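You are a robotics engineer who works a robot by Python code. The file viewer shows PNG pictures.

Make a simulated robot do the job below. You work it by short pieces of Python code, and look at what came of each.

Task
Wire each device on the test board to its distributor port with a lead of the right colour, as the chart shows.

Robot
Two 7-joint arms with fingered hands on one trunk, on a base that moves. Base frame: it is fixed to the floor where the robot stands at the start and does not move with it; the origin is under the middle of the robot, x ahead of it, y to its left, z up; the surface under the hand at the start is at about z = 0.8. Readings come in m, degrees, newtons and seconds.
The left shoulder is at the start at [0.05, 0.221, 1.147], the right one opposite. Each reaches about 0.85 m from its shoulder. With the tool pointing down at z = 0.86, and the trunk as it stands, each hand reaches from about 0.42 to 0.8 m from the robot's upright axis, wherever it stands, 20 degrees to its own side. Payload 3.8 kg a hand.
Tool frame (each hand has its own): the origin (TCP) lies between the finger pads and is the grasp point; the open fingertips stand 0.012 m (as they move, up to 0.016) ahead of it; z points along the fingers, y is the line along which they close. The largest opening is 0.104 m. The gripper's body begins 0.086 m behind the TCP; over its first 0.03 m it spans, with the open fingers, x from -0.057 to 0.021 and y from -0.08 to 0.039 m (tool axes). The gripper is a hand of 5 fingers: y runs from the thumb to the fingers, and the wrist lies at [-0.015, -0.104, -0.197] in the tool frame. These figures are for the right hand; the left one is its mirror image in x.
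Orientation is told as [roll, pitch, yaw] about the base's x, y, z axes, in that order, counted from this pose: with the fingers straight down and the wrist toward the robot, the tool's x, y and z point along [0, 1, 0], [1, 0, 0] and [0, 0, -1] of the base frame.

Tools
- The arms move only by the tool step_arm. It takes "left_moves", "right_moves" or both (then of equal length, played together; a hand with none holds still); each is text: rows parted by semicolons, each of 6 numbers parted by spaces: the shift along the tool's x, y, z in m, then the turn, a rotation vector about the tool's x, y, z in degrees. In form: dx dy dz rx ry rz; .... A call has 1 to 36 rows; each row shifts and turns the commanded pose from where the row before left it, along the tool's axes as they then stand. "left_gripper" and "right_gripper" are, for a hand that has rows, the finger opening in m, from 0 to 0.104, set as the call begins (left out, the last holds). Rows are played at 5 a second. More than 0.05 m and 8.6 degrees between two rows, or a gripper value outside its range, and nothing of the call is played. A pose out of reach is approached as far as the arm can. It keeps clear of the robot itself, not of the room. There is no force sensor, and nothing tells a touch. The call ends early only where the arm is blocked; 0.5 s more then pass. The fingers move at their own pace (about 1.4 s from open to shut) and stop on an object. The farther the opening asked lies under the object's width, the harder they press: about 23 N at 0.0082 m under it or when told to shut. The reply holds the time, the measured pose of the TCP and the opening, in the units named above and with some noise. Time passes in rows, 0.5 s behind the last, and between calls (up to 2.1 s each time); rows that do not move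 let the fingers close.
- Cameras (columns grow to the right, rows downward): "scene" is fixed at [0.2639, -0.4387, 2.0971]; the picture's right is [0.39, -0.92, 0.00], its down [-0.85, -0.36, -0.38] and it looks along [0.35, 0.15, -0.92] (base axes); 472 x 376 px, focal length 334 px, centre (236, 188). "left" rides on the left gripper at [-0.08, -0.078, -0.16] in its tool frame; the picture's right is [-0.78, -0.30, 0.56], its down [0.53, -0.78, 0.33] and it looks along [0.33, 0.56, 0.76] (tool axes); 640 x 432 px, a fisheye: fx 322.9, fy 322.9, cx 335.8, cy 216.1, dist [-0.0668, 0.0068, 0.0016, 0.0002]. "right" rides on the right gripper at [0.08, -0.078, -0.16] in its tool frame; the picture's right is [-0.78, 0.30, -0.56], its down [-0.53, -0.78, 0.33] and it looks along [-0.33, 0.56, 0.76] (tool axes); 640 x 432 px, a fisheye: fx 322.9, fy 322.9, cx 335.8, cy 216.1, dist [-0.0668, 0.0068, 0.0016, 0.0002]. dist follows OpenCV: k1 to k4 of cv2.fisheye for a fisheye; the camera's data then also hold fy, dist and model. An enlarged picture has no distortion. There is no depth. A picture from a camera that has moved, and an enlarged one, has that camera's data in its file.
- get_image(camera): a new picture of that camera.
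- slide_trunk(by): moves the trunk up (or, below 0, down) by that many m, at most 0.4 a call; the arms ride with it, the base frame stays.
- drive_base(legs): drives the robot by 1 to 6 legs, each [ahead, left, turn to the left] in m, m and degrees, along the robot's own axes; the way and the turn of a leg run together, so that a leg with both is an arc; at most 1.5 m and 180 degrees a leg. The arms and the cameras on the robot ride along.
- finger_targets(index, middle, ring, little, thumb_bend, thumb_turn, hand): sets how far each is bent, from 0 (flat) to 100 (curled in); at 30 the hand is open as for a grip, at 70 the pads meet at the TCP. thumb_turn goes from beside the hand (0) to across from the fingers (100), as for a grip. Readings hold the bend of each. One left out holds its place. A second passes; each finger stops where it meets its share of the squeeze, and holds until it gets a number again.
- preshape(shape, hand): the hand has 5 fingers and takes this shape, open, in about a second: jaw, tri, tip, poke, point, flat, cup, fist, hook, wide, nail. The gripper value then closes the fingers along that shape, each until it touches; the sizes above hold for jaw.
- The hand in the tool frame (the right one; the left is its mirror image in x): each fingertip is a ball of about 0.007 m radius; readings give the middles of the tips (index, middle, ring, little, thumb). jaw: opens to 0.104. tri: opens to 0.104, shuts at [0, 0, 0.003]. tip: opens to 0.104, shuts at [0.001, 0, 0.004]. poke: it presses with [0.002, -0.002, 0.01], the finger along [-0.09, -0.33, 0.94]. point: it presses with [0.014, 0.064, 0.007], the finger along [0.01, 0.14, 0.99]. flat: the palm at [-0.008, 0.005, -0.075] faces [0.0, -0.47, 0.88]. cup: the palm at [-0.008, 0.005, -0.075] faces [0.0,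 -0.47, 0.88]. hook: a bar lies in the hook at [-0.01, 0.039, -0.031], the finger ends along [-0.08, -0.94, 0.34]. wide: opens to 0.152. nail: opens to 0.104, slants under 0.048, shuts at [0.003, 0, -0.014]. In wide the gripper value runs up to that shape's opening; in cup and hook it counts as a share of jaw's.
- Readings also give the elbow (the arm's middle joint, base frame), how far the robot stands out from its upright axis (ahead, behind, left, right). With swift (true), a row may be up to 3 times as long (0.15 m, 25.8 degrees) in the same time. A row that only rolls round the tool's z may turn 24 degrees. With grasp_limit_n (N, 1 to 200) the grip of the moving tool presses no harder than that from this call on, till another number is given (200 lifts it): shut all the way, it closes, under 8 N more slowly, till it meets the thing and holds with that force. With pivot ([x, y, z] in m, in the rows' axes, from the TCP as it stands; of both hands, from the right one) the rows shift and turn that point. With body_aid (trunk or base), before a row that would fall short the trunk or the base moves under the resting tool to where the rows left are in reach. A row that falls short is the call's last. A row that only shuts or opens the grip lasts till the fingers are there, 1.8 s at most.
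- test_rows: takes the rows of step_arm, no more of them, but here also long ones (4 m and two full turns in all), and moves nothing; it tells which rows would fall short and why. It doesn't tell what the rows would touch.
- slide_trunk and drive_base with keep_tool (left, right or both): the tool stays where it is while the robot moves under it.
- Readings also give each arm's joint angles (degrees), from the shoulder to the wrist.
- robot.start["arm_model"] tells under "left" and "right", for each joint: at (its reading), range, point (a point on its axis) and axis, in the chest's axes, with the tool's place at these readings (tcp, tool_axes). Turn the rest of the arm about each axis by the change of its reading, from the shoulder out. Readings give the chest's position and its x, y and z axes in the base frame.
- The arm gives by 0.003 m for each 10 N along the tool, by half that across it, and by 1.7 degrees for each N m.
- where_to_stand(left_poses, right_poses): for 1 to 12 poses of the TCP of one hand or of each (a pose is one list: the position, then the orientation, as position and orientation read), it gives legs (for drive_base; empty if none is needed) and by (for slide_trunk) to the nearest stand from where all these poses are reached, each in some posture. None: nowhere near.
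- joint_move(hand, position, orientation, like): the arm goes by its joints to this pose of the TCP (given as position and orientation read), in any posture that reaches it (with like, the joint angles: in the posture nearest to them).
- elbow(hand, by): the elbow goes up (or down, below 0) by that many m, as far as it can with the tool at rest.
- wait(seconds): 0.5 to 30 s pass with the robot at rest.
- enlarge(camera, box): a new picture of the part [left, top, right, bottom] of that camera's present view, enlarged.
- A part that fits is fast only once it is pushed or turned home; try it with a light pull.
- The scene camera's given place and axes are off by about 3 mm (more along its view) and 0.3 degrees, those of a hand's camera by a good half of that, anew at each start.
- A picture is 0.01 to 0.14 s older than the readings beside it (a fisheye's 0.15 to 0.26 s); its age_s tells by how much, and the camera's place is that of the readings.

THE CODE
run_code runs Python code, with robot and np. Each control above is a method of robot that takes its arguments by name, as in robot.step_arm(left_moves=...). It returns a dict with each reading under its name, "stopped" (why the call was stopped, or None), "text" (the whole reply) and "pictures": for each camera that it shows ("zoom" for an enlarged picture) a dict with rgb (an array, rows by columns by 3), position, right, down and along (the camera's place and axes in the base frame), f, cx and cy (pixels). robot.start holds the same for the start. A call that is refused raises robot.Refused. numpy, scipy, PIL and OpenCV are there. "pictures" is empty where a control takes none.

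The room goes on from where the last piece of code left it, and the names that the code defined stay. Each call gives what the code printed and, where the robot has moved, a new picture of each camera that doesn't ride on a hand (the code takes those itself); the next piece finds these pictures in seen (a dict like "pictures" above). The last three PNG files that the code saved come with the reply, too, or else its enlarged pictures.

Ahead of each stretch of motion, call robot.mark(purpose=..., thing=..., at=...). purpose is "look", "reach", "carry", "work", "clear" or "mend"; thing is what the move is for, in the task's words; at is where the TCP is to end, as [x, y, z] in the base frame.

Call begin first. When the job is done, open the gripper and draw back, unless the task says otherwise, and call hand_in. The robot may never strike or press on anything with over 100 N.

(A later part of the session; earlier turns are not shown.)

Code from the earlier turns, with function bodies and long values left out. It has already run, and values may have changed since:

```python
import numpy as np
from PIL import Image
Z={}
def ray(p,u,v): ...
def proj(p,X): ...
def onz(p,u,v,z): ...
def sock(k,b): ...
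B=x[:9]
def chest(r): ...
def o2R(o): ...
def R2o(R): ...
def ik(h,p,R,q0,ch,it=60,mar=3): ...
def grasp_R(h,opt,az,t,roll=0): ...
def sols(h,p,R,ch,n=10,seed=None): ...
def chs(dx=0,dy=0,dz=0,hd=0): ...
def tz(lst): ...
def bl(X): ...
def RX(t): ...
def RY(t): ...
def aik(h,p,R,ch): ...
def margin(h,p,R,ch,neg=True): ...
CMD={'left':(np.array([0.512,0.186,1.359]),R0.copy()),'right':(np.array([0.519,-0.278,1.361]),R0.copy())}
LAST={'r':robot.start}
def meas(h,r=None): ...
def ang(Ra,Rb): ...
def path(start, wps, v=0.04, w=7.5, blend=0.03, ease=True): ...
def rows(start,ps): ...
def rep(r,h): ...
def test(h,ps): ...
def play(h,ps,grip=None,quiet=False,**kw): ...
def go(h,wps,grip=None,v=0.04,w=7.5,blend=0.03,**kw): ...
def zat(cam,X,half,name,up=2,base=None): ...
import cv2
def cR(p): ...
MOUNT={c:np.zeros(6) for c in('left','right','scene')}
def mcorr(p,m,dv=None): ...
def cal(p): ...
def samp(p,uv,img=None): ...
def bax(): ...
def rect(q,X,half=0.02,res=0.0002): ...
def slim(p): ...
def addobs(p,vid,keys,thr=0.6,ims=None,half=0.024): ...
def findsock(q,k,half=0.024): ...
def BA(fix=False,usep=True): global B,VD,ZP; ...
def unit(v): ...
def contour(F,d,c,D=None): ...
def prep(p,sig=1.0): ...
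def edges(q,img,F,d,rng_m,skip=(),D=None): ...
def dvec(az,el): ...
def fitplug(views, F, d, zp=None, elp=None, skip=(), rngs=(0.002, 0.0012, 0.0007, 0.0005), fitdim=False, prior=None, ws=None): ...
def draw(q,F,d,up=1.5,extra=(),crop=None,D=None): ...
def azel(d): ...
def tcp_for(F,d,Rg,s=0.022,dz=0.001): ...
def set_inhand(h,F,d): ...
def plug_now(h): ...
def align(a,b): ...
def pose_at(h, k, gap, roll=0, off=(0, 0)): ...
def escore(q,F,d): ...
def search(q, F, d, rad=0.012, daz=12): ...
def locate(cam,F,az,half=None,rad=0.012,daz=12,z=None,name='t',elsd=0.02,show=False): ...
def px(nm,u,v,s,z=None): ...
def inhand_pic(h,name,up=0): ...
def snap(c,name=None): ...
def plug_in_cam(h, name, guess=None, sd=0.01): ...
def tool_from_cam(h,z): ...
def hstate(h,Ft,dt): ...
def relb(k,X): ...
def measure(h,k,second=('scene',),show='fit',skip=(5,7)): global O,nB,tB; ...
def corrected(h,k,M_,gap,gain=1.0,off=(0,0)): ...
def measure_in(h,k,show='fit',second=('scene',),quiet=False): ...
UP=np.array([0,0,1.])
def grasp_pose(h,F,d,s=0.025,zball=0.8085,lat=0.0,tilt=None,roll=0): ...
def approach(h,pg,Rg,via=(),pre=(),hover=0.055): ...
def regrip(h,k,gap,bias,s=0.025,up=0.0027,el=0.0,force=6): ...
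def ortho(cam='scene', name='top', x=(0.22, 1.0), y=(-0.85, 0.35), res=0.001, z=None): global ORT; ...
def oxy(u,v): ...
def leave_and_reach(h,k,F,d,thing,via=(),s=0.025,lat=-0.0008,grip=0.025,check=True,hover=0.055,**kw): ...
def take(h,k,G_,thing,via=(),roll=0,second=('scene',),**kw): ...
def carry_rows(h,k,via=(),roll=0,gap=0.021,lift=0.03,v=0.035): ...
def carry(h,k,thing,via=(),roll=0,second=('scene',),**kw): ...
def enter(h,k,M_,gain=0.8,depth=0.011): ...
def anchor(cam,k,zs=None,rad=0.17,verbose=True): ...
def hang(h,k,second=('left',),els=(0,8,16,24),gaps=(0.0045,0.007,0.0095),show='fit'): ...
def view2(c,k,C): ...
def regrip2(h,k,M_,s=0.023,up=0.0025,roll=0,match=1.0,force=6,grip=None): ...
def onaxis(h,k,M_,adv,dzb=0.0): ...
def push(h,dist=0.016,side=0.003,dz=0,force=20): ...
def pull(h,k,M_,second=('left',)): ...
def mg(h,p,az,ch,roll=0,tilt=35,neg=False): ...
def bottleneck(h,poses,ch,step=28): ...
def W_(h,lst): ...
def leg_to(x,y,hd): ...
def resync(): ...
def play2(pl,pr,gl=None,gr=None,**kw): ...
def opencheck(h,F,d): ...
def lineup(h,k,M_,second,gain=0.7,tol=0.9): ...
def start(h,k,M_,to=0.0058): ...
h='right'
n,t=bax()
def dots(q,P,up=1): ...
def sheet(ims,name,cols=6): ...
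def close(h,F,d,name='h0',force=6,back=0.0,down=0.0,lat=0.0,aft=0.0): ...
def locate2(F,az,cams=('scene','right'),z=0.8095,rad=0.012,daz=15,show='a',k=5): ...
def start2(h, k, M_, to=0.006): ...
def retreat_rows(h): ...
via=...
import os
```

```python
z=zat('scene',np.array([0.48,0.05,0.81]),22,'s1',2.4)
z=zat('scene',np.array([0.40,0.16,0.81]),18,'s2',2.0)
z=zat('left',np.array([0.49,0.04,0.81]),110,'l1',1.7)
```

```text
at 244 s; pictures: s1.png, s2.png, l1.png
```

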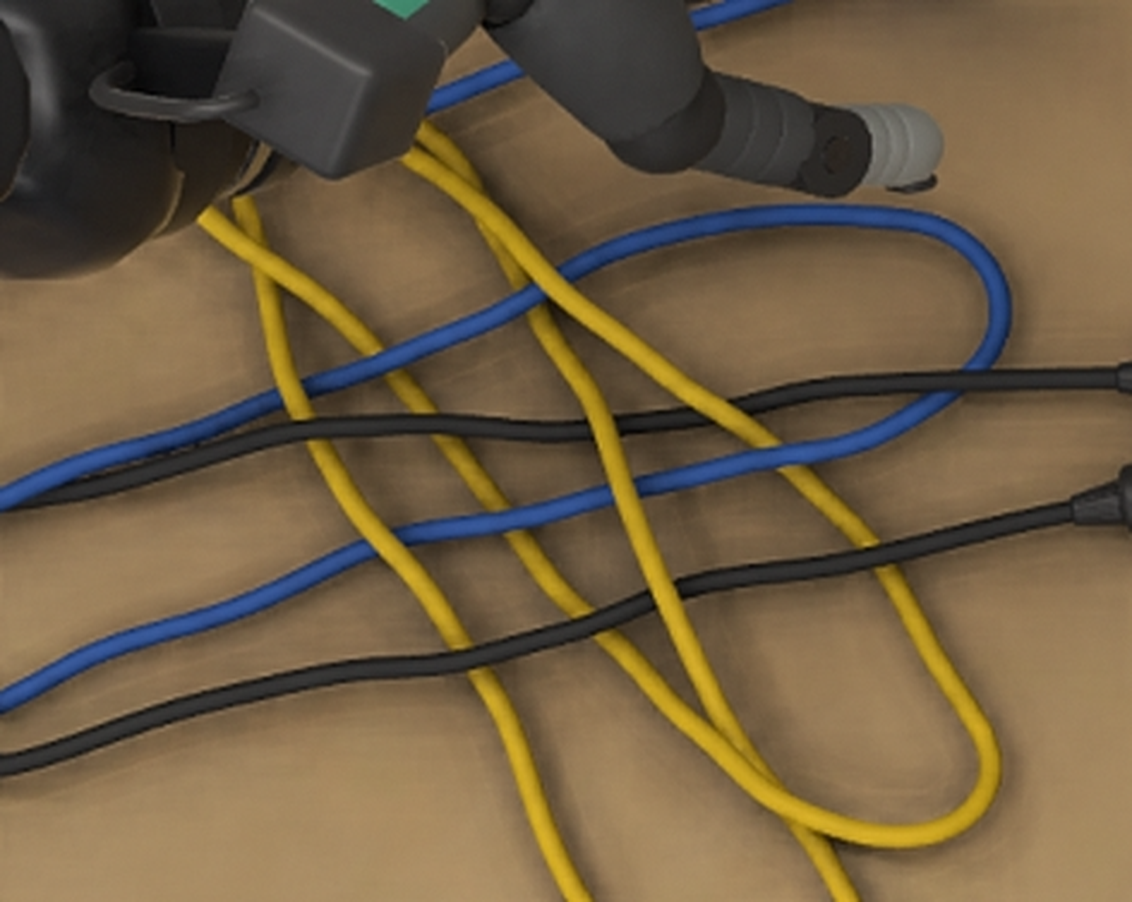

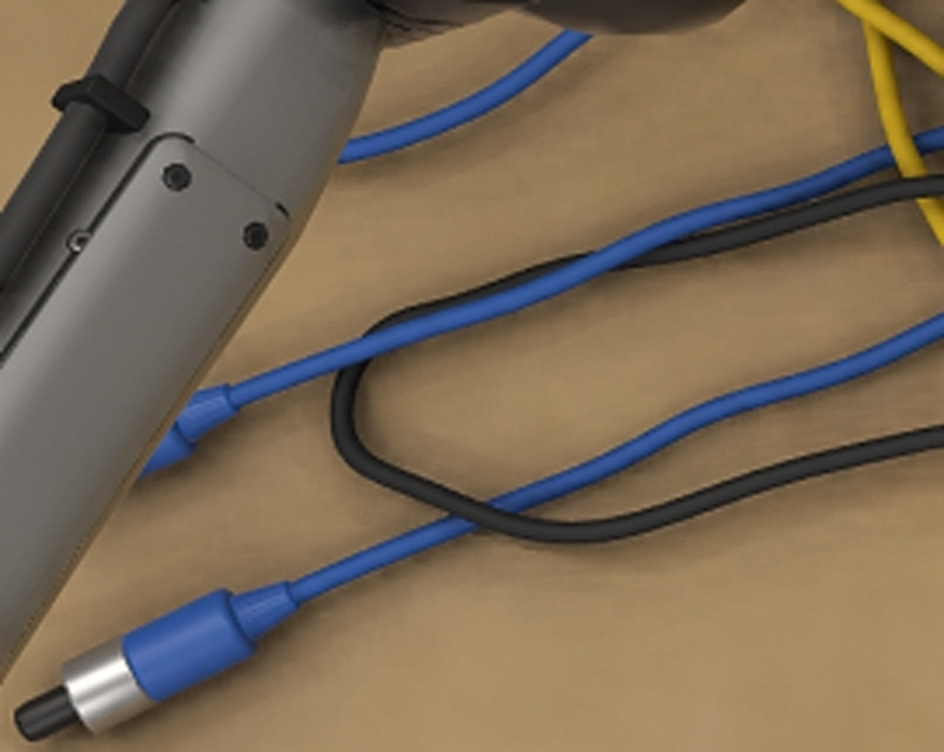

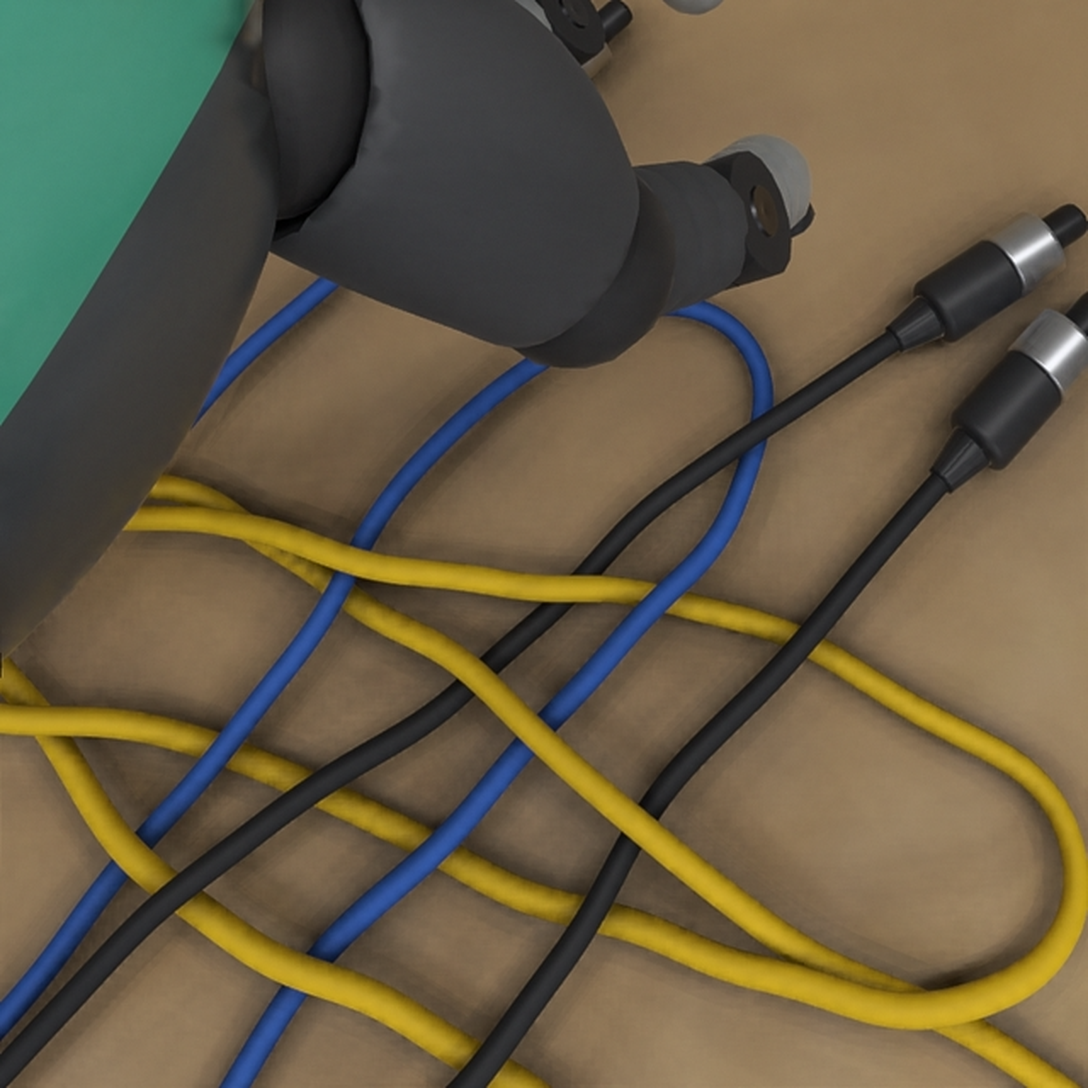

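```python
X=np.array([0.51,0.17,0.81])
for k,z in Z.items():
    try:
        if z.get('cam') is None or (X-z['position'])@z['along']<0.05:continue
        u,v=proj(z,X);H_,W_2=z['rgb'].shape[:2]
        if 0<u<W_2 and 0<v<H_:print(k,z['cam'],z['rgb'].shape,round(u),round(v),'px/mm %.2f'%(z['f']/np.linalg.norm(X-z['position'])/1e3))
    except Exception as e:pass
ims=[np.array(Image.open(f+'.png').convert('RGB').resize((450,340))) for f in('s3','s4','psc','sh','l2','l3','l4','lh','pl','l','c','b')];sheet(ims,'a',4)
```

```text
s1 scene (376, 472, 3) 44 39 px/mm 1.98
l left (432, 640, 3) 194 307 px/mm 0.99
l0 left (432, 640, 3) 163 379 px/mm 1.04
at 244 s; pictures: a.png
```

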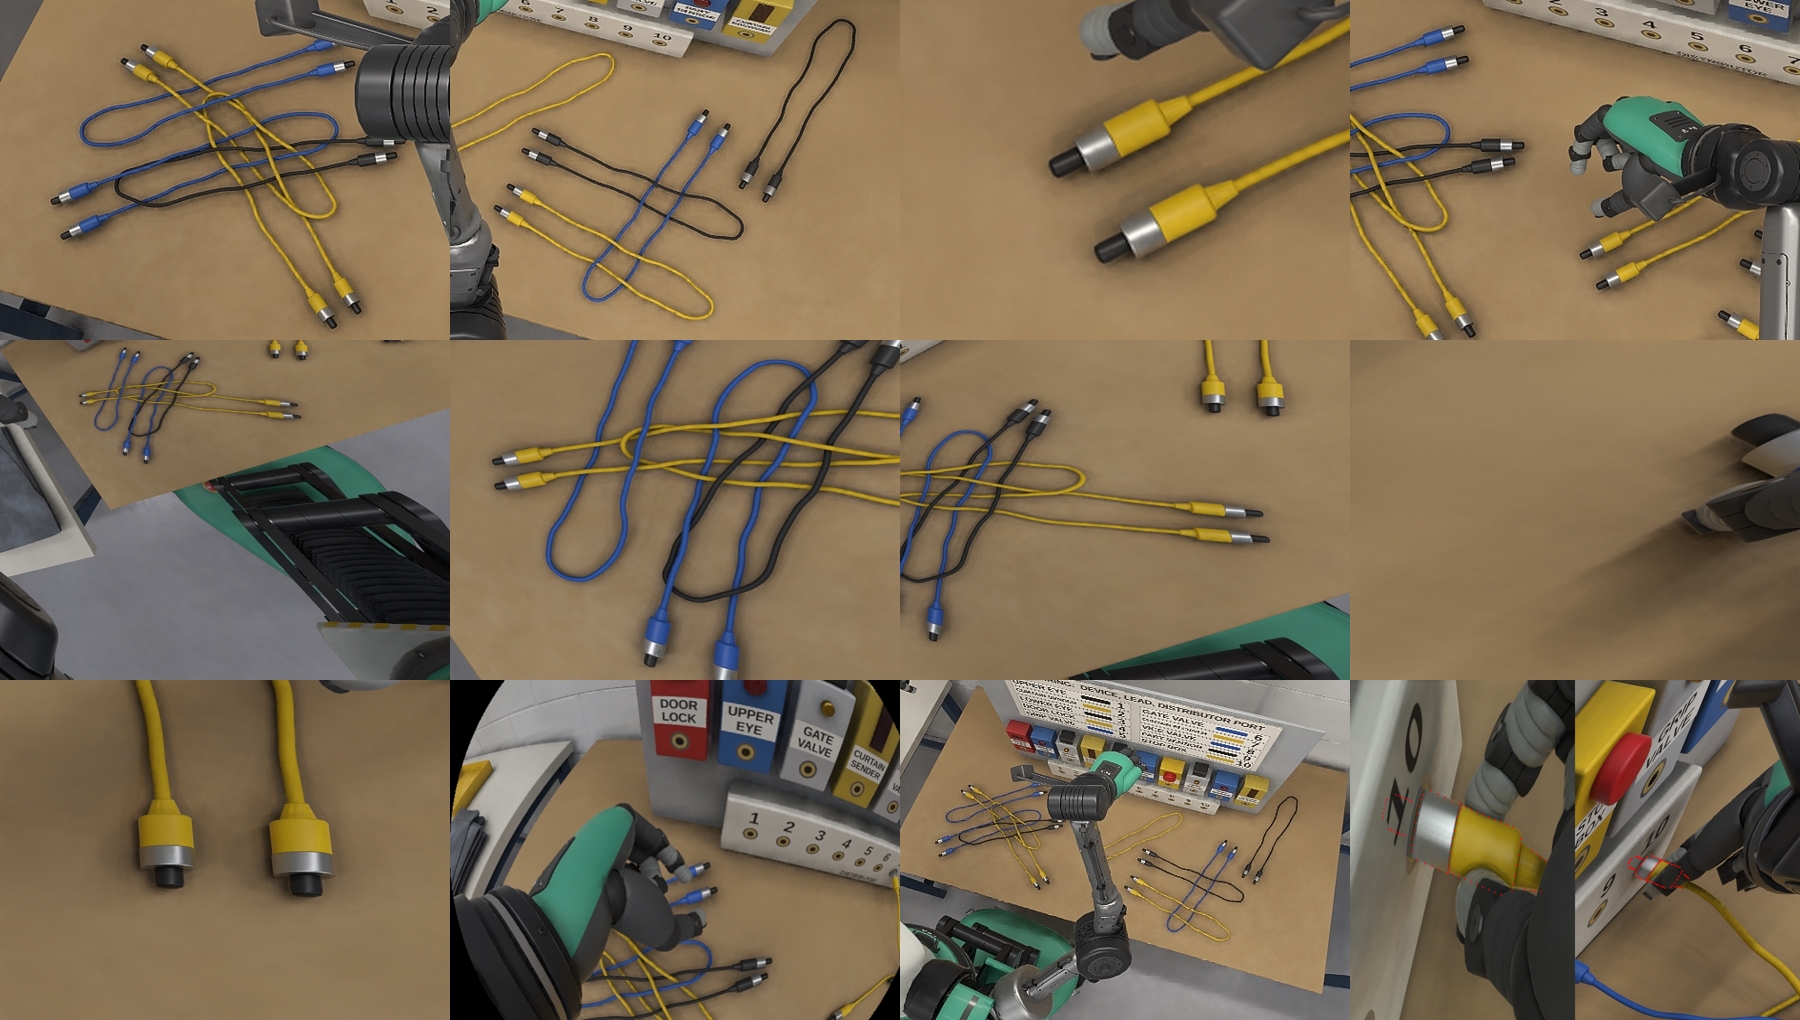

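View l3.png

```text
The path l3.png is not an absolute path, it should start with `/`. Maybe you meant /l3.png?
```

```python
im=Image.open('l3.png');print(im.size);W0,H0=im.size;im.crop((0,0,int(W0*0.75),int(H0*0.75))).resize((1200,int(1200*H0/W0)),Image.LANCZOS).save('a.png')
im=Image.open('s3.png');im.save('g.png')
```

```text
(1280, 1280)
at 244 s; pictures: a.png, g.png
```

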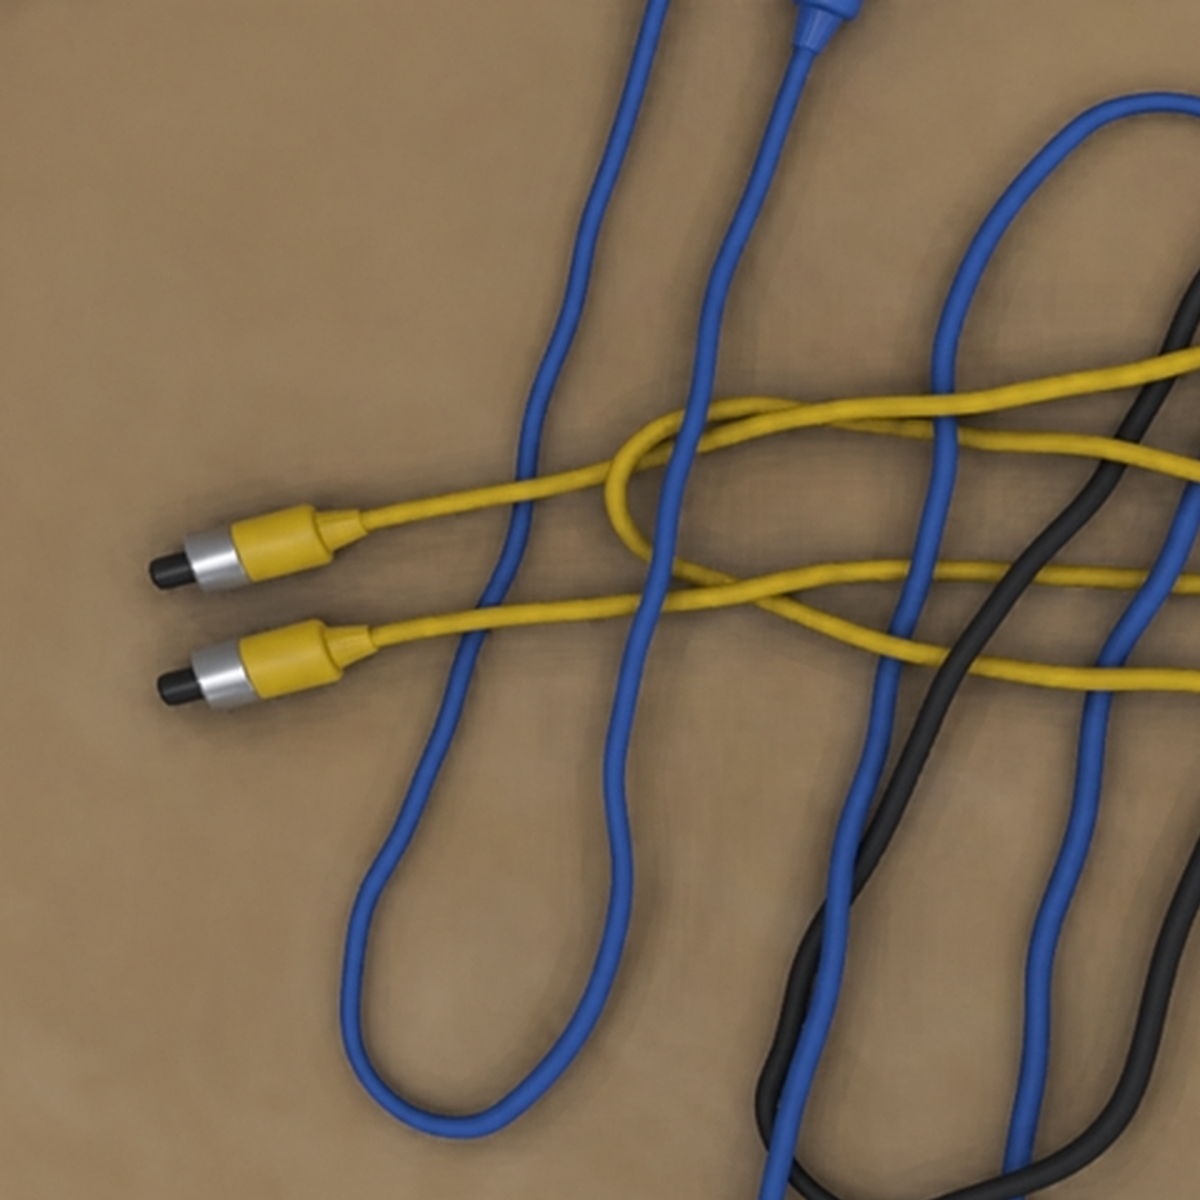

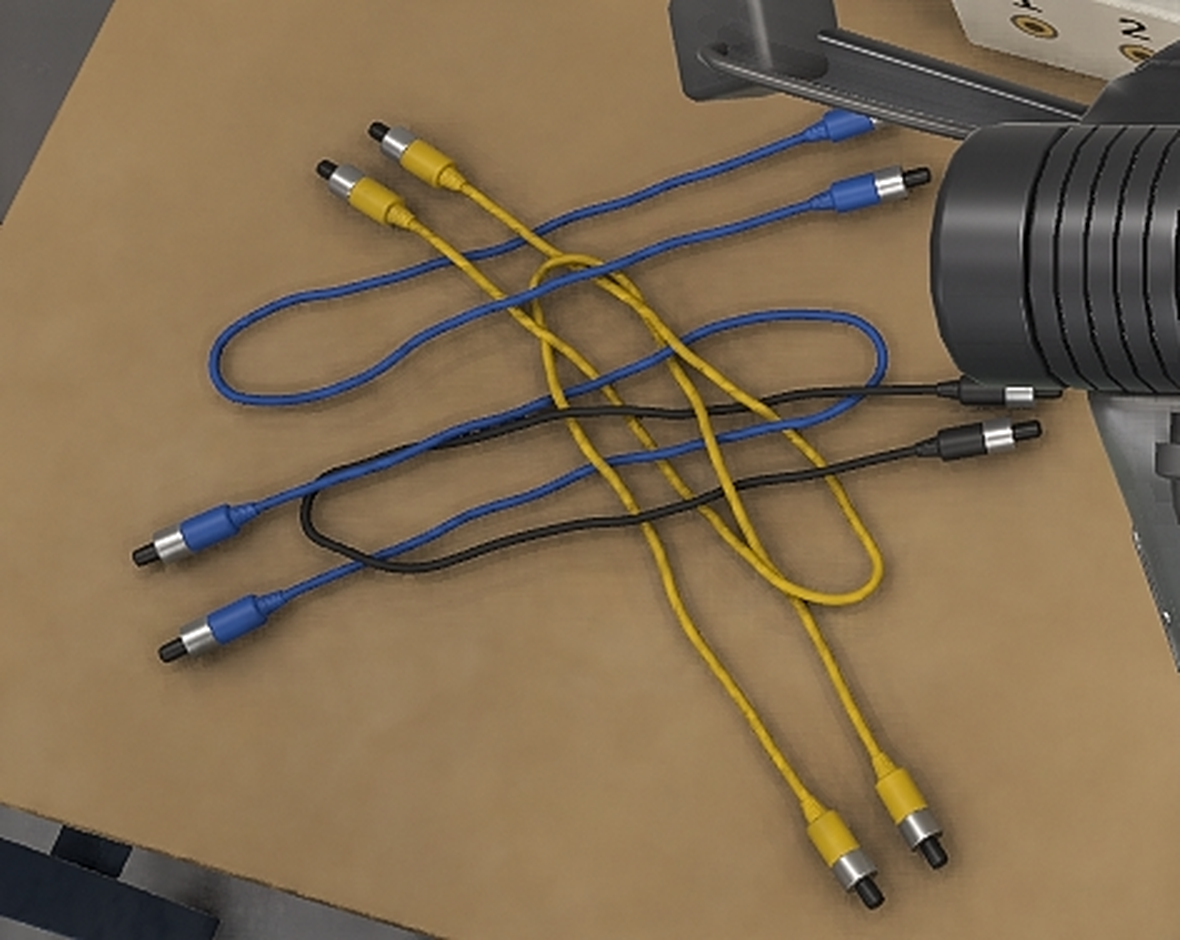

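```python
print(LAST['r']['robot x, y, heading'],[ (k,v) for k,v in LAST['r'].items() if 'stands' in k or 'out' in k])
for st in [(0.121,-0.45,15),(0.121,-0.45,7),(0.121,-0.45,0),(0.121,-0.45,-8),(0.13,-0.52,15),(0.13,-0.52,7),(0.12,-0.40,7),(0.11,-0.38,0),(0.11,-0.38,-8)]:
    ch=chs(st[0],st[1],0,st[2]);hh='left'
    print(st,'GRIP',[round(mg(hh,sock('GRIP',B)-0.025*n,7,ch,roll=ro,tilt=tl)) for ro,tl in((0,35),(0,28),(10,30),(-10,30))],'p5',round(mg(hh,sock(5,B)-0.025*n,7,ch)),'b1a',round(mg(hh,[0.622,0.061,0.812],-47,ch)),'A',round(mg(hh,[0.48,0.21,0.812],-45,ch)),'sweep',[round(mg(hh,p,a,ch)) for p,a in(([0.55,0.32,0.95],-30),([0.56,0.33,0.97],0),([0.62,0.15,0.82],-60))])
q=cal(snap('scene')[0]);print([np.round(onz(q,u,v,0.802),3) for u,v in((47,250),(120,112),(380,353))])
```

```text
[0.1207, -0.4497, 15.0] [("right joints allow a turn about the tool's z of", [50.0, -140.0]), ('stands out', [0.591, 0.334, 0.542, 0.351])]
(0.121, -0.45, 15) GRIP [-1, -1, 5, -1] p5 28 b1a 52 A 43 sweep [15, 39, -1]
(0.121, -0.45, 7) GRIP [12, 10, 18, 1] p5 27 b1a 60 A 49 sweep [29, 48, 18]
(0.121, -0.45, 0) GRIP [19, 18, 25, 11] p5 27 b1a 65 A 52 sweep [35, 54, 29]
(0.121, -0.45, -8) GRIP [20, 21, 26, 15] p5 25 b1a 55 A 53 sweep [39, 58, 36]
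(0.13, -0.52, 15) GRIP [15, 13, 20, 7] p5 29 b1a 35 A -1 sweep [-1, -1, -1]
(0.13, -0.52, 7) GRIP [22, 21, 28, 15] p5 29 b1a 45 A 14 sweep [-1, 15, -1]
(0.12, -0.4, 7) GRIP [-1, -1, 7, -1] p5 27 b1a 61 A 58 sweep [50, 63, 40]
(0.11, -0.38, 0) GRIP [4, -1, 12, -1] p5 26 b1a 55 A 52 sweep [59, 56, 50]
(0.11, -0.38, -8) GRIP [16, 15, 22, 7] p5 24 b1a 50 A 46 sweep [55, 52, 56]
[array([0.221, 0.357, 0.802]), array([0.894, 0.426, 0.802]), array([ 0.377, -0.931,  0.802])]
at 244 s; pictures: none, as the robot has not moved
```

```python
chA=chs(0.121,-0.45,0,15)
def azrange(hh,p,ch,a0):
    out=[]
    for sg in(-1,1):
        a=a0;last=None
        for a1 in range(a0,a0+sg*260,sg*10):
            m=bottleneck(hh,W_(hh,[(p,x,0) for x in range(a0,a1+sg,sg*10)]),ch)
            if m<6:break
            last=a1
        out.append(last)
    return out
for p in([0.58,-0.43,0.84],[0.58,-0.53,0.84],[0.55,-0.62,0.84],[0.68,-0.53,0.81],[0.45,-0.3,0.83],[0.5,-0.2,0.83],[0.5,-0.1,1.0],[0.42,-0.55,0.82]):print(p,azrange('right',p,chA,90))
for st in[(0.121,-0.45,15),(0.121,-0.45,0),(0.14,-0.6,0),(0.14,-0.55,-8),(0.15,-0.65,7)]:
    ch=chs(st[0],st[1],0,st[2]);print(st,'left y1a',azrange('left',[0.6,-0.53,0.815],ch,-70),'RECV',round(mg('left',sock('RECV',B)-0.025*n,7,ch)),round(mg('left',sock('RECV',B)-0.025*n,7,ch,roll=10)))
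for st in[(0.05,-0.15,7),(0.03,-0.05,7),(0.05,-0.15,-10),(0.07,-0.25,-15)]:
    ch=chs(st[0],st[1],0,st[2]);print(st,'right y1a',azrange('right',[0.6,-0.53,0.815],ch,20))
z=zat('right',np.array([0.6,-0.53,0.82]),50,'r1',1.3)
```

```text
[0.58, -0.43, 0.84] [0, 210]
[0.58, -0.53, 0.84] [-20, 340]
[0.55, -0.62, 0.84] [-30, 340]
[0.68, -0.53, 0.81] [-40, 160]
[0.45, -0.3, 0.83] [20, 230]
[0.5, -0.2, 0.83] [40, 180]
[0.5, -0.1, 1.0] [70, 170]
[0.42, -0.55, 0.82] [90, 340]
(0.121, -0.45, 15) left y1a [-140, -30] RECV -1 -1
(0.121, -0.45, 0) left y1a [-160, -10] RECV -1 -1
(0.14, -0.6, 0) left y1a [-180, 20] RECV 19 26
(0.14, -0.55, -8) left y1a [-190, 10] RECV 19 24
(0.15, -0.65, 7) left y1a [-170, 20] RECV 20 27
(0.05, -0.15, 7) right y1a [-70, 110]
(0.03, -0.05, 7) right y1a [-60, 80]
(0.05, -0.15, -10) right y1a [-50, 90]
(0.07, -0.25, -15) right y1a [-40, 110]
at 244 s; pictures: r1.png
```

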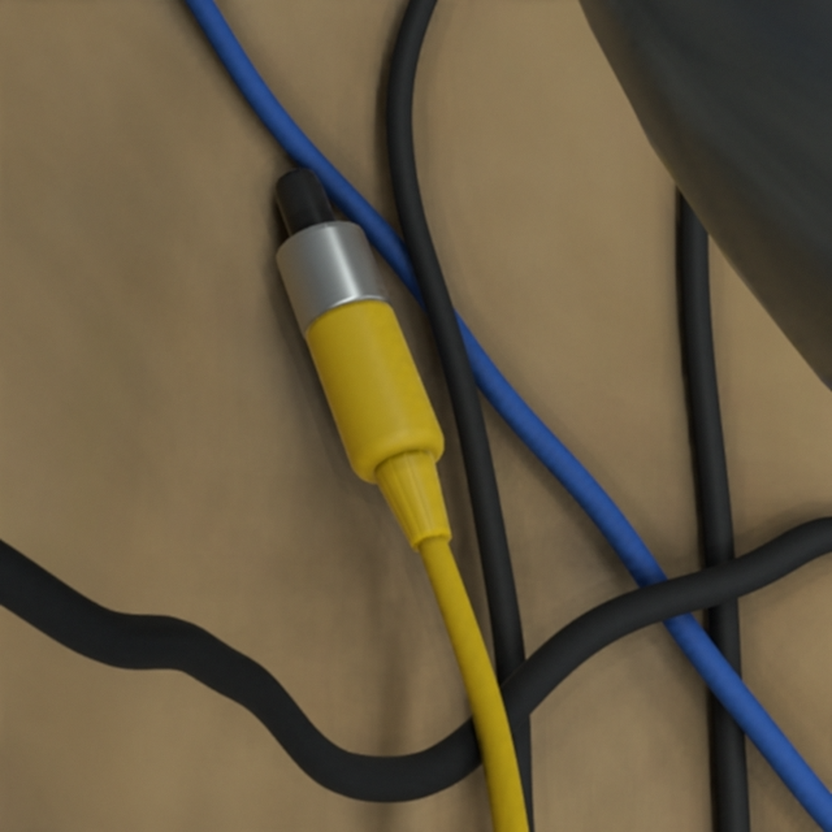

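```python
zs=zat('scene',np.array([0.585,-0.45,0.835]),16,'s1',0);zl=zat('left',np.array([0.585,-0.45,0.835]),30,'l1',0)
qs=cal(zs);ql_=mcorr(zl,MOUNT['left'],anchor('left',5,[zl],rad=0.3))
def grid(q,up):
    im=cv2.resize(q['rgb'],None,fx=up,fy=up,interpolation=cv2.INTER_CUBIC).copy();return im
sheet([grid(qs,1.7),grid(ql_,1.25)],'a');print(qs['rgb'].shape,ql_['rgb'].shape)
```

```text
left anchor [5, 4, 6, 3, 'VICE', 'LOWER', 'SENDER', 2, 'GATE', 1, 'UPPER'] [-1.1 -4.   0.8] [-0.11 -0.06 -0.  ] cost 1.2
(376, 472, 3) (640, 640, 3)
at 244 s; pictures: a.png
```

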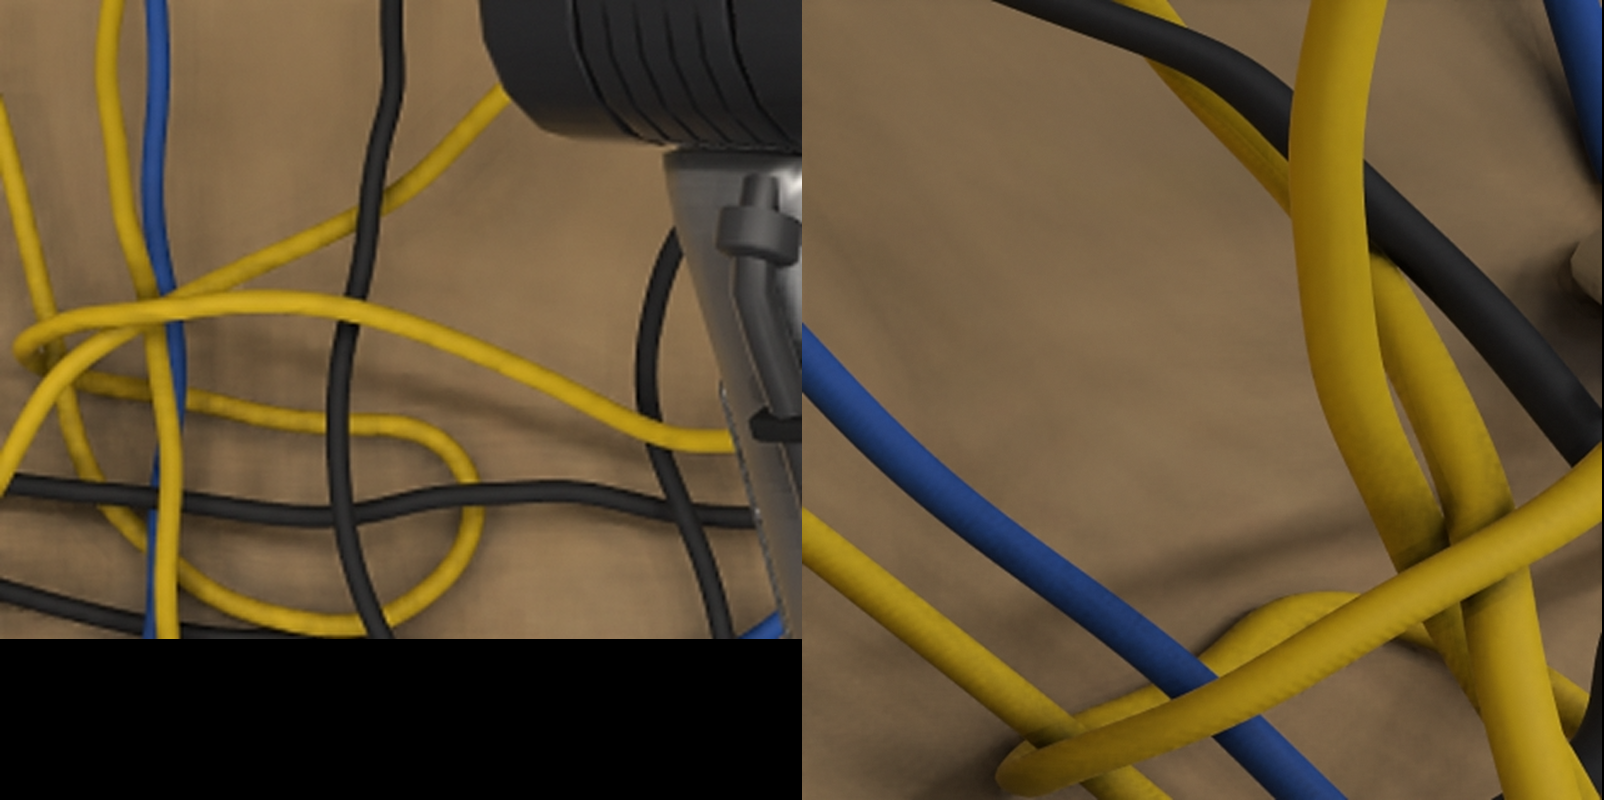

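```python
zl=zat('left',np.array([0.565,-0.45,0.85]),38,'l1',0);ql_=mcorr(zl,MOUNT['left'],anchor('left',5,[zl],rad=0.3))
def epi(q1,pts,q2,zs,up=1.6):
    im=cv2.resize(q2['rgb'],None,fx=up,fy=up,interpolation=cv2.INTER_CUBIC).copy()
    for j,(u,v) in enumerate(pts):
        for zz in zs:
            X=onz(q1,u,v,zz);a,b=proj(q2,X)*up;col=[(255,0,0),(0,255,0),(0,255,255),(255,0,255)][j%4]
            cv2.circle(im,(int(a),int(b)),3,col,-1);cv2.putText(im,'%d'%round(zz*1000-800),(int(a)+4,int(b)),0,0.45,col)
    return im
pts=np.array([(260,302),(400,322),(500,358),(600,408)])/1.7
sheet([epi(qs,pts,ql_,np.arange(0.82,0.89,0.01))],'a')
for p_ in pts:print([np.round(onz(qs,*p_,zz),4) for zz in(0.84,0.86)])
```

```text
left anchor [5, 4, 6, 3, 'VICE', 'LOWER', 'SENDER', 2, 'GATE', 1, 'UPPER'] [-1.1 -4.   0.8] [-0.11 -0.07 -0.  ] cost 0.3
[array([ 0.5761, -0.419 ,  0.84  ]), array([ 0.5712, -0.4193,  0.86  ])]
[array([ 0.5831, -0.4451,  0.84  ]), array([ 0.578, -0.445,  0.86 ])]
[array([ 0.584 , -0.4652,  0.84  ]), array([ 0.5789, -0.4648,  0.86  ])]
[array([ 0.5825, -0.4861,  0.84  ]), array([ 0.5774, -0.4854,  0.86  ])]
at 244 s; pictures: a.png
```

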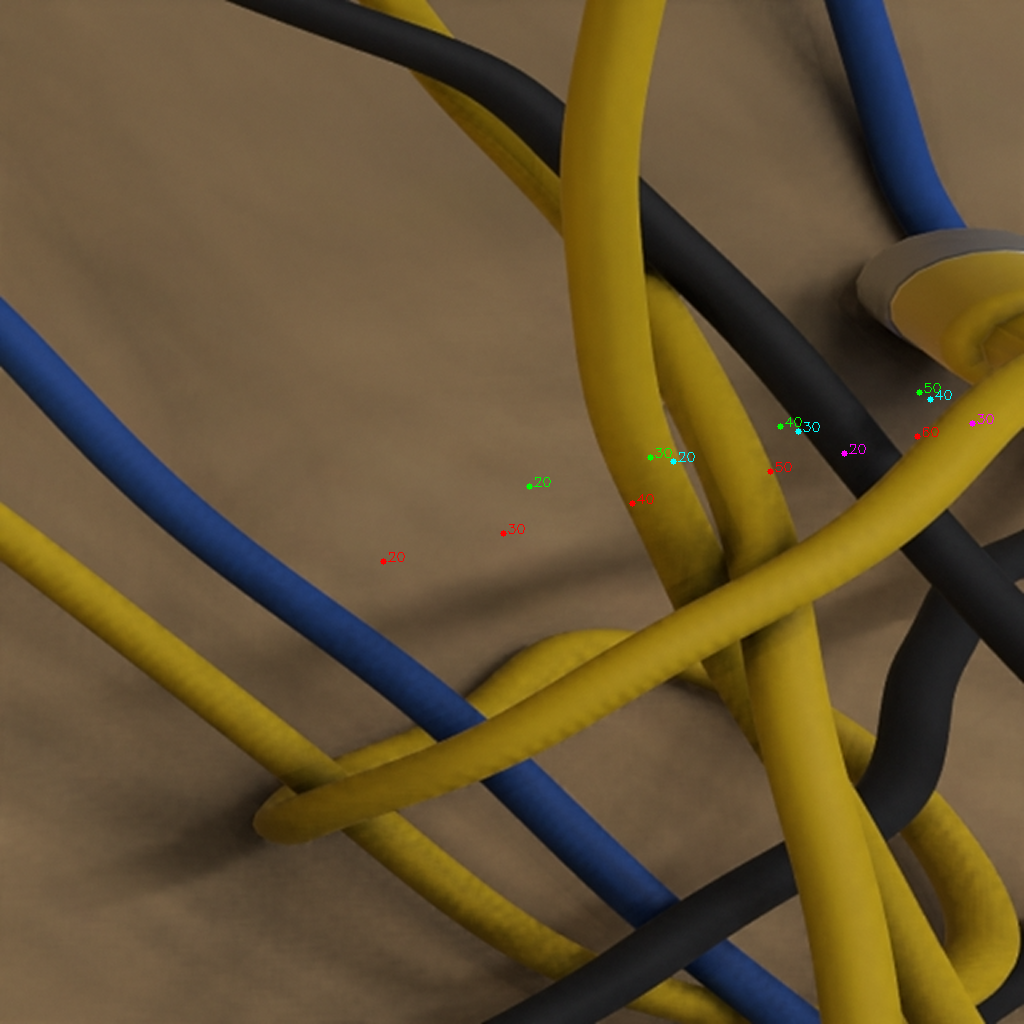

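```python
h='right'
Gc=np.array([0.576,-0.437,0.860]);Rg=grasp_R(h,'B',103,32,0);pg=Gc-0.002*UP-Rg@np.array([0,0,0.0035])-np.array([0.002,0.001,0.0])
p,R=CMD[h]
ps=approach(h,pg,Rg,via=[(np.array([0.63,-0.565,0.985]),grasp_R(h,'B',35,35,0)),(np.array([0.575,-0.48,0.96]),grasp_R(h,'B',85,33,0))],hover=0.04)
tx=test(h,ps)['text'];print(len(ps),tx)
if tx.startswith('every'):
    robot.mark(purpose='mend',thing='cord of the dropped yellow lead',at=pg.tolist())
    r=play(h,ps+[ps[-1]]*2,grip=0.025)
    q=inhand_pic(h,'g0');p_,R_=tool_from_cam(h,Z['g0']);c=p_+R_@np.array([0,0,0.0035])
    zl=zat('left',c,30,'l1',0);ql_=mcorr(zl,MOUNT['left'],anchor('left',5,[zl],rad=0.3))
    sheet([dots(q,[c]),dots(ql_,[c])],'g',2);print(c,r['right_fingertips'])
```

```text
18 every row is in reach
right fingertips at the last pose, as now bent (base frame): [[0.578, -0.435, 0.857], [0.579, -0.475, 0.898], [0.581, -0.493, 0.897], [0.583, -0.506, 0.895], [0.569, -0.44, 0.857]]
right t 248.0 pos [ 0.5752 -0.4384  0.8588] err mm [ 0.8  1.4 -2.2] rot [-0.   0.2 -0. ] open 0.0232 q [3.1, 36.7, -22.6, 117.3, 33.2, -51.7, 46.8] 
left anchor [5, 4, 6, 3, 'VICE', 'LOWER', 'SENDER', 2, 'GATE', 1, 'UPPER'] [-1.1 -3.9  0.8] [-0.12 -0.07 -0.01] cost 0.3
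[ 0.5744 -0.4348  0.8562] [[-0.0005, 0.0181, 0.0039], [-0.0091, -0.0037, -0.0468], [-0.0247, -0.0078, -0.0551], [-0.036, -0.0078, -0.0625], [0.0006, -0.0207, 0.0037]]
at 249 s; pictures: scene, g.png
```

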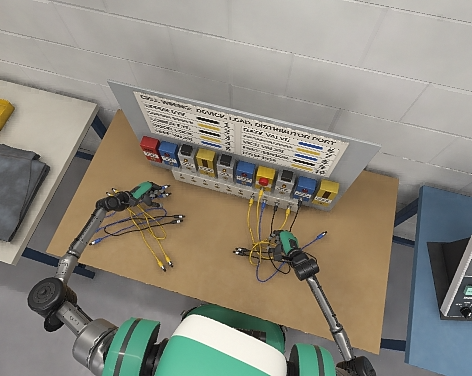

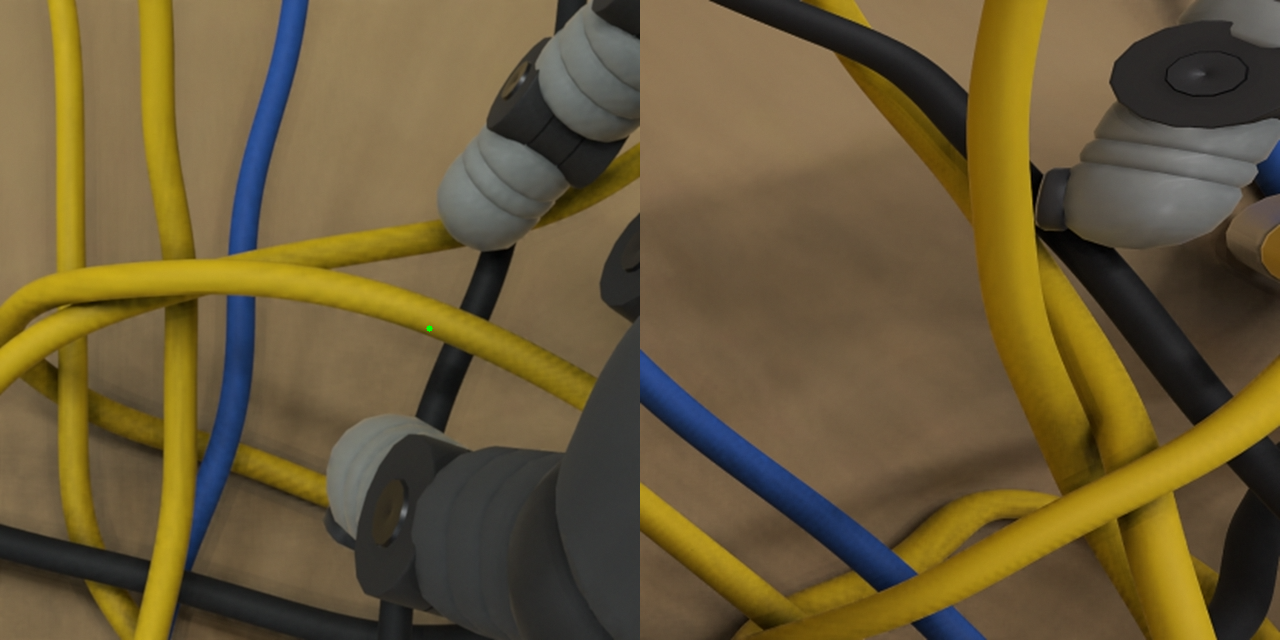

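```python
im=epi(q,[(432,317),(330,285),(240,275)],ql_,np.arange(0.845,0.876,0.005),1.6)
for X in(p_+R_@np.array(r['right_fingertips'][0]),):
    a,b=proj(ql_,X)*1.6;cv2.circle(im,(int(a),int(b)),6,(255,255,255),2)
im=np.pad(im,((0,0),(0,0),(0,0)));sheet([im],'a');print(proj(ql_,c)*1.6,[np.round(proj(ql_,onz(q,432,317,zz))*1.6) for zz in(0.85,0.855,0.86,0.865)])
# cord width as a second cue
col=q['rgb'][250:400,425:440].astype(float).mean(1);yel=(col[:,0]-col[:,2])/(col.sum(1)+1);print(np.round(yel[40:95],2),q['f'],np.linalg.norm(c-q['position']))
```

```text
[1054.1309  512.448 ] [array([890., 518.]), array([1002.,  502.]), array([1118.,  485.]), array([1240.,  467.])]
[0.17 0.17 0.17 0.17 0.17 0.18 0.2  0.24 0.29 0.34 0.38 0.41 0.43 0.43 0.43 0.43 0.42 0.41 0.4  0.4  0.39 0.38 0.38 0.38 0.38 0.38 0.38 0.38 0.38 0.38 0.39
 0.39 0.4  0.4  0.41 0.42 0.43 0.43 0.43 0.44 0.43 0.44 0.44 0.43 0.41 0.37 0.32 0.27 0.23 0.2  0.18 0.17 0.17 0.17 0.17] 1527.2 0.19696906098398895
at 249 s; pictures: a.png
```

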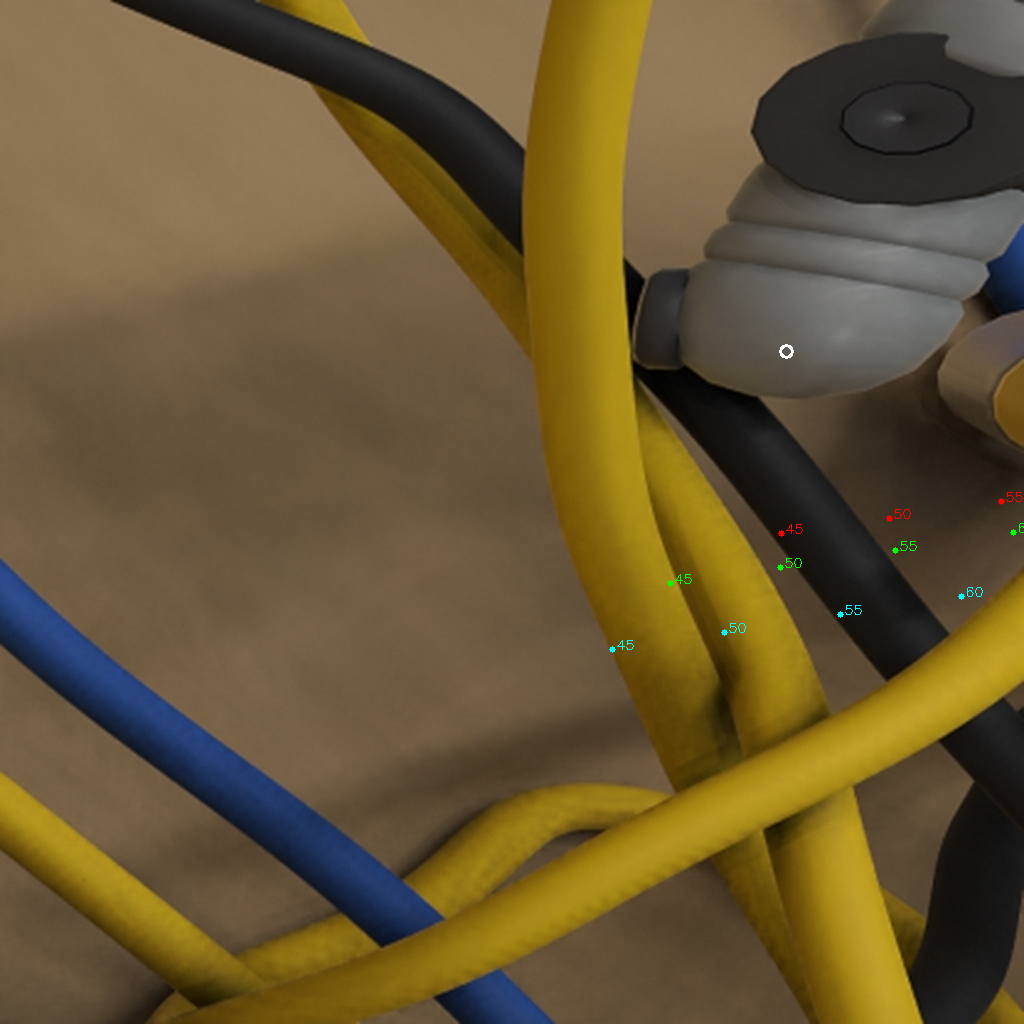

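```python
from scipy.ndimage import map_coordinates
def width(q,u,v,ang_deg,L=32,half=8):
    a=np.radians(ang_deg);tv=np.array([np.cos(a),np.sin(a)]);nv=np.array([-tv[1],tv[0]]);img=q['rgb'].astype(float);ch=(img[...,0]+img[...,1]-2*img[...,2])/(img.sum(2)+1);W=[]
    for s_ in np.linspace(-half,half,9):
        ss=np.arange(-L,L,0.25);P=np.array([u,v])+s_*tv+ss[:,None]*nv;pr=map_coordinates(ch,[P[:,1],P[:,0]],order=1)
        lo=np.median(np.r_[pr[:16],pr[-16:]]);hi=np.percentile(pr,85);m=pr>(lo+hi)/2;W.append(m.sum()*0.25)
    o,dd=ray(q,u,v);_,d2=ray(q,u+nv[0],v+nv[1]);return np.median(W)*np.arccos(np.clip(dd@d2,-1,1)),o,dd
for nm,(u,v,a,zz) in {'low':(280,472,22,0.8045),'low2':(125,423,22,0.8045),'port':(72,450,88,0.807),'arch':(400,307,19,None),'arch2':(540,366,30,None),'arch3':(300,281,9,None)}.items():
    w,o,dd=width(q,u,v,a,L=26 if zz else 32)
    if zz:print(nm,'dia %.2f'%(w*(zz-o[2])/dd[2]*1e3))
    else:print(nm,[np.round(o+dd*D_/w,4) for D_ in(0.0045,0.0046,0.0047)])
print(c)
```

```text
low dia 4.50
low2 dia 4.40
port dia 4.39
arch [array([ 0.5752, -0.43  ,  0.8556]), array([ 0.5768, -0.429 ,  0.8515]), array([ 0.5784, -0.4281,  0.8475])]
arch2 [array([ 0.5787, -0.4488,  0.8529]), array([ 0.5804, -0.4483,  0.8489]), array([ 0.582 , -0.4478,  0.8448])]
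arch3 [array([ 0.551 , -0.4336,  0.9107]), array([ 0.5521, -0.4328,  0.9079]), array([ 0.5531, -0.432 ,  0.9051])]
[ 0.5744 -0.4348  0.8562]
at 249 s; pictures: none, as the robot has not moved
```

```python
p0,Ra=CMD[h];p0=p0+0.0015*UP
r=play(h,[(p0,Ra)]*5,grip=0.0,grasp_limit_n=14);print(r['right_fingertips'])
q=inhand_pic(h,'g0');sheet([q['rgb']],'g')
```

```text
right t 250.5 pos [ 0.5737 -0.4377  0.8602] err mm [-0.7  2.1 -2.3] rot [-0.   0.1 -0. ] open 0.0002 q [3.0, 36.8, -22.5, 117.7, 33.2, -51.9, 47.0] 
[[0.0033, 0.0065, 0.0054], [-0.0093, -0.0047, -0.0492], [-0.0248, -0.0068, -0.0565], [-0.0371, -0.0074, -0.0628], [0.0017, -0.0072, 0.0039]]
at 251 s; pictures: scene, g.png
```

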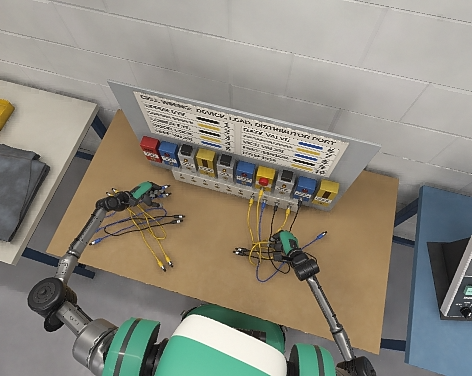

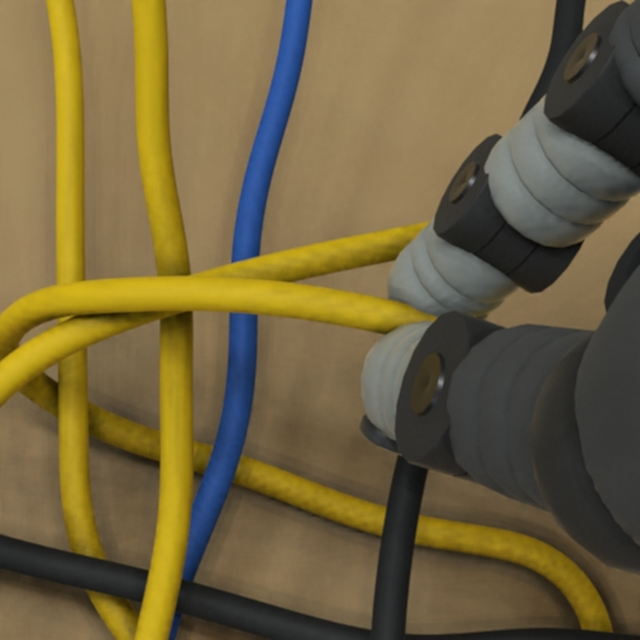

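```python
wp=[(np.array([0.545,-0.425,0.925]),grasp_R(h,'B',103,32,0)),(np.array([0.535,-0.30,0.945]),grasp_R(h,'B',103,32,0)),(np.array([0.575,-0.14,0.95]),grasp_R(h,'B',100,32,0))]
ps=path(CMD[h],wp,v=0.025,blend=0.025);tx=test(h,ps)['text'];print(len(ps),tx)
if tx.startswith('every'):
    robot.mark(purpose='mend',thing='yellow lead, its loop drawn out from under the other cords',at=wp[-1][0].tolist())
    r=play(h,ps+[ps[-1]]);print(r['right_fingertips'])
    ortho(x=(0.35,0.8),y=(-0.7,-0.05),res=0.0005,name='top');snap('left','l0');snap('right','r0')
```

```text
16 every row is in reach
right fingertips at the last pose, as now bent (base frame): [[0.581, -0.136, 0.946], [0.578, -0.177, 0.991], [0.578, -0.194, 0.988], [0.579, -0.207, 0.987], [0.569, -0.139, 0.946]]
right t 254.6 pos [ 0.5755 -0.1408  0.9481] err mm [ 0.5 -0.8 -1.9] rot [-0.   0.1  0.2] open 0.0002 q [44.2, -1.5, -54.3, 85.3, 10.7, -67.6, 75.9] 
[[0.0008, 0.0058, 0.005], [-0.0091, -0.0019, -0.0579], [-0.0247, -0.004, -0.0651], [-0.0372, -0.0062, -0.0712], [0.0003, -0.0069, 0.0041]]
at 256 s; pictures: scene, top.png, l0.png, r0.png
```

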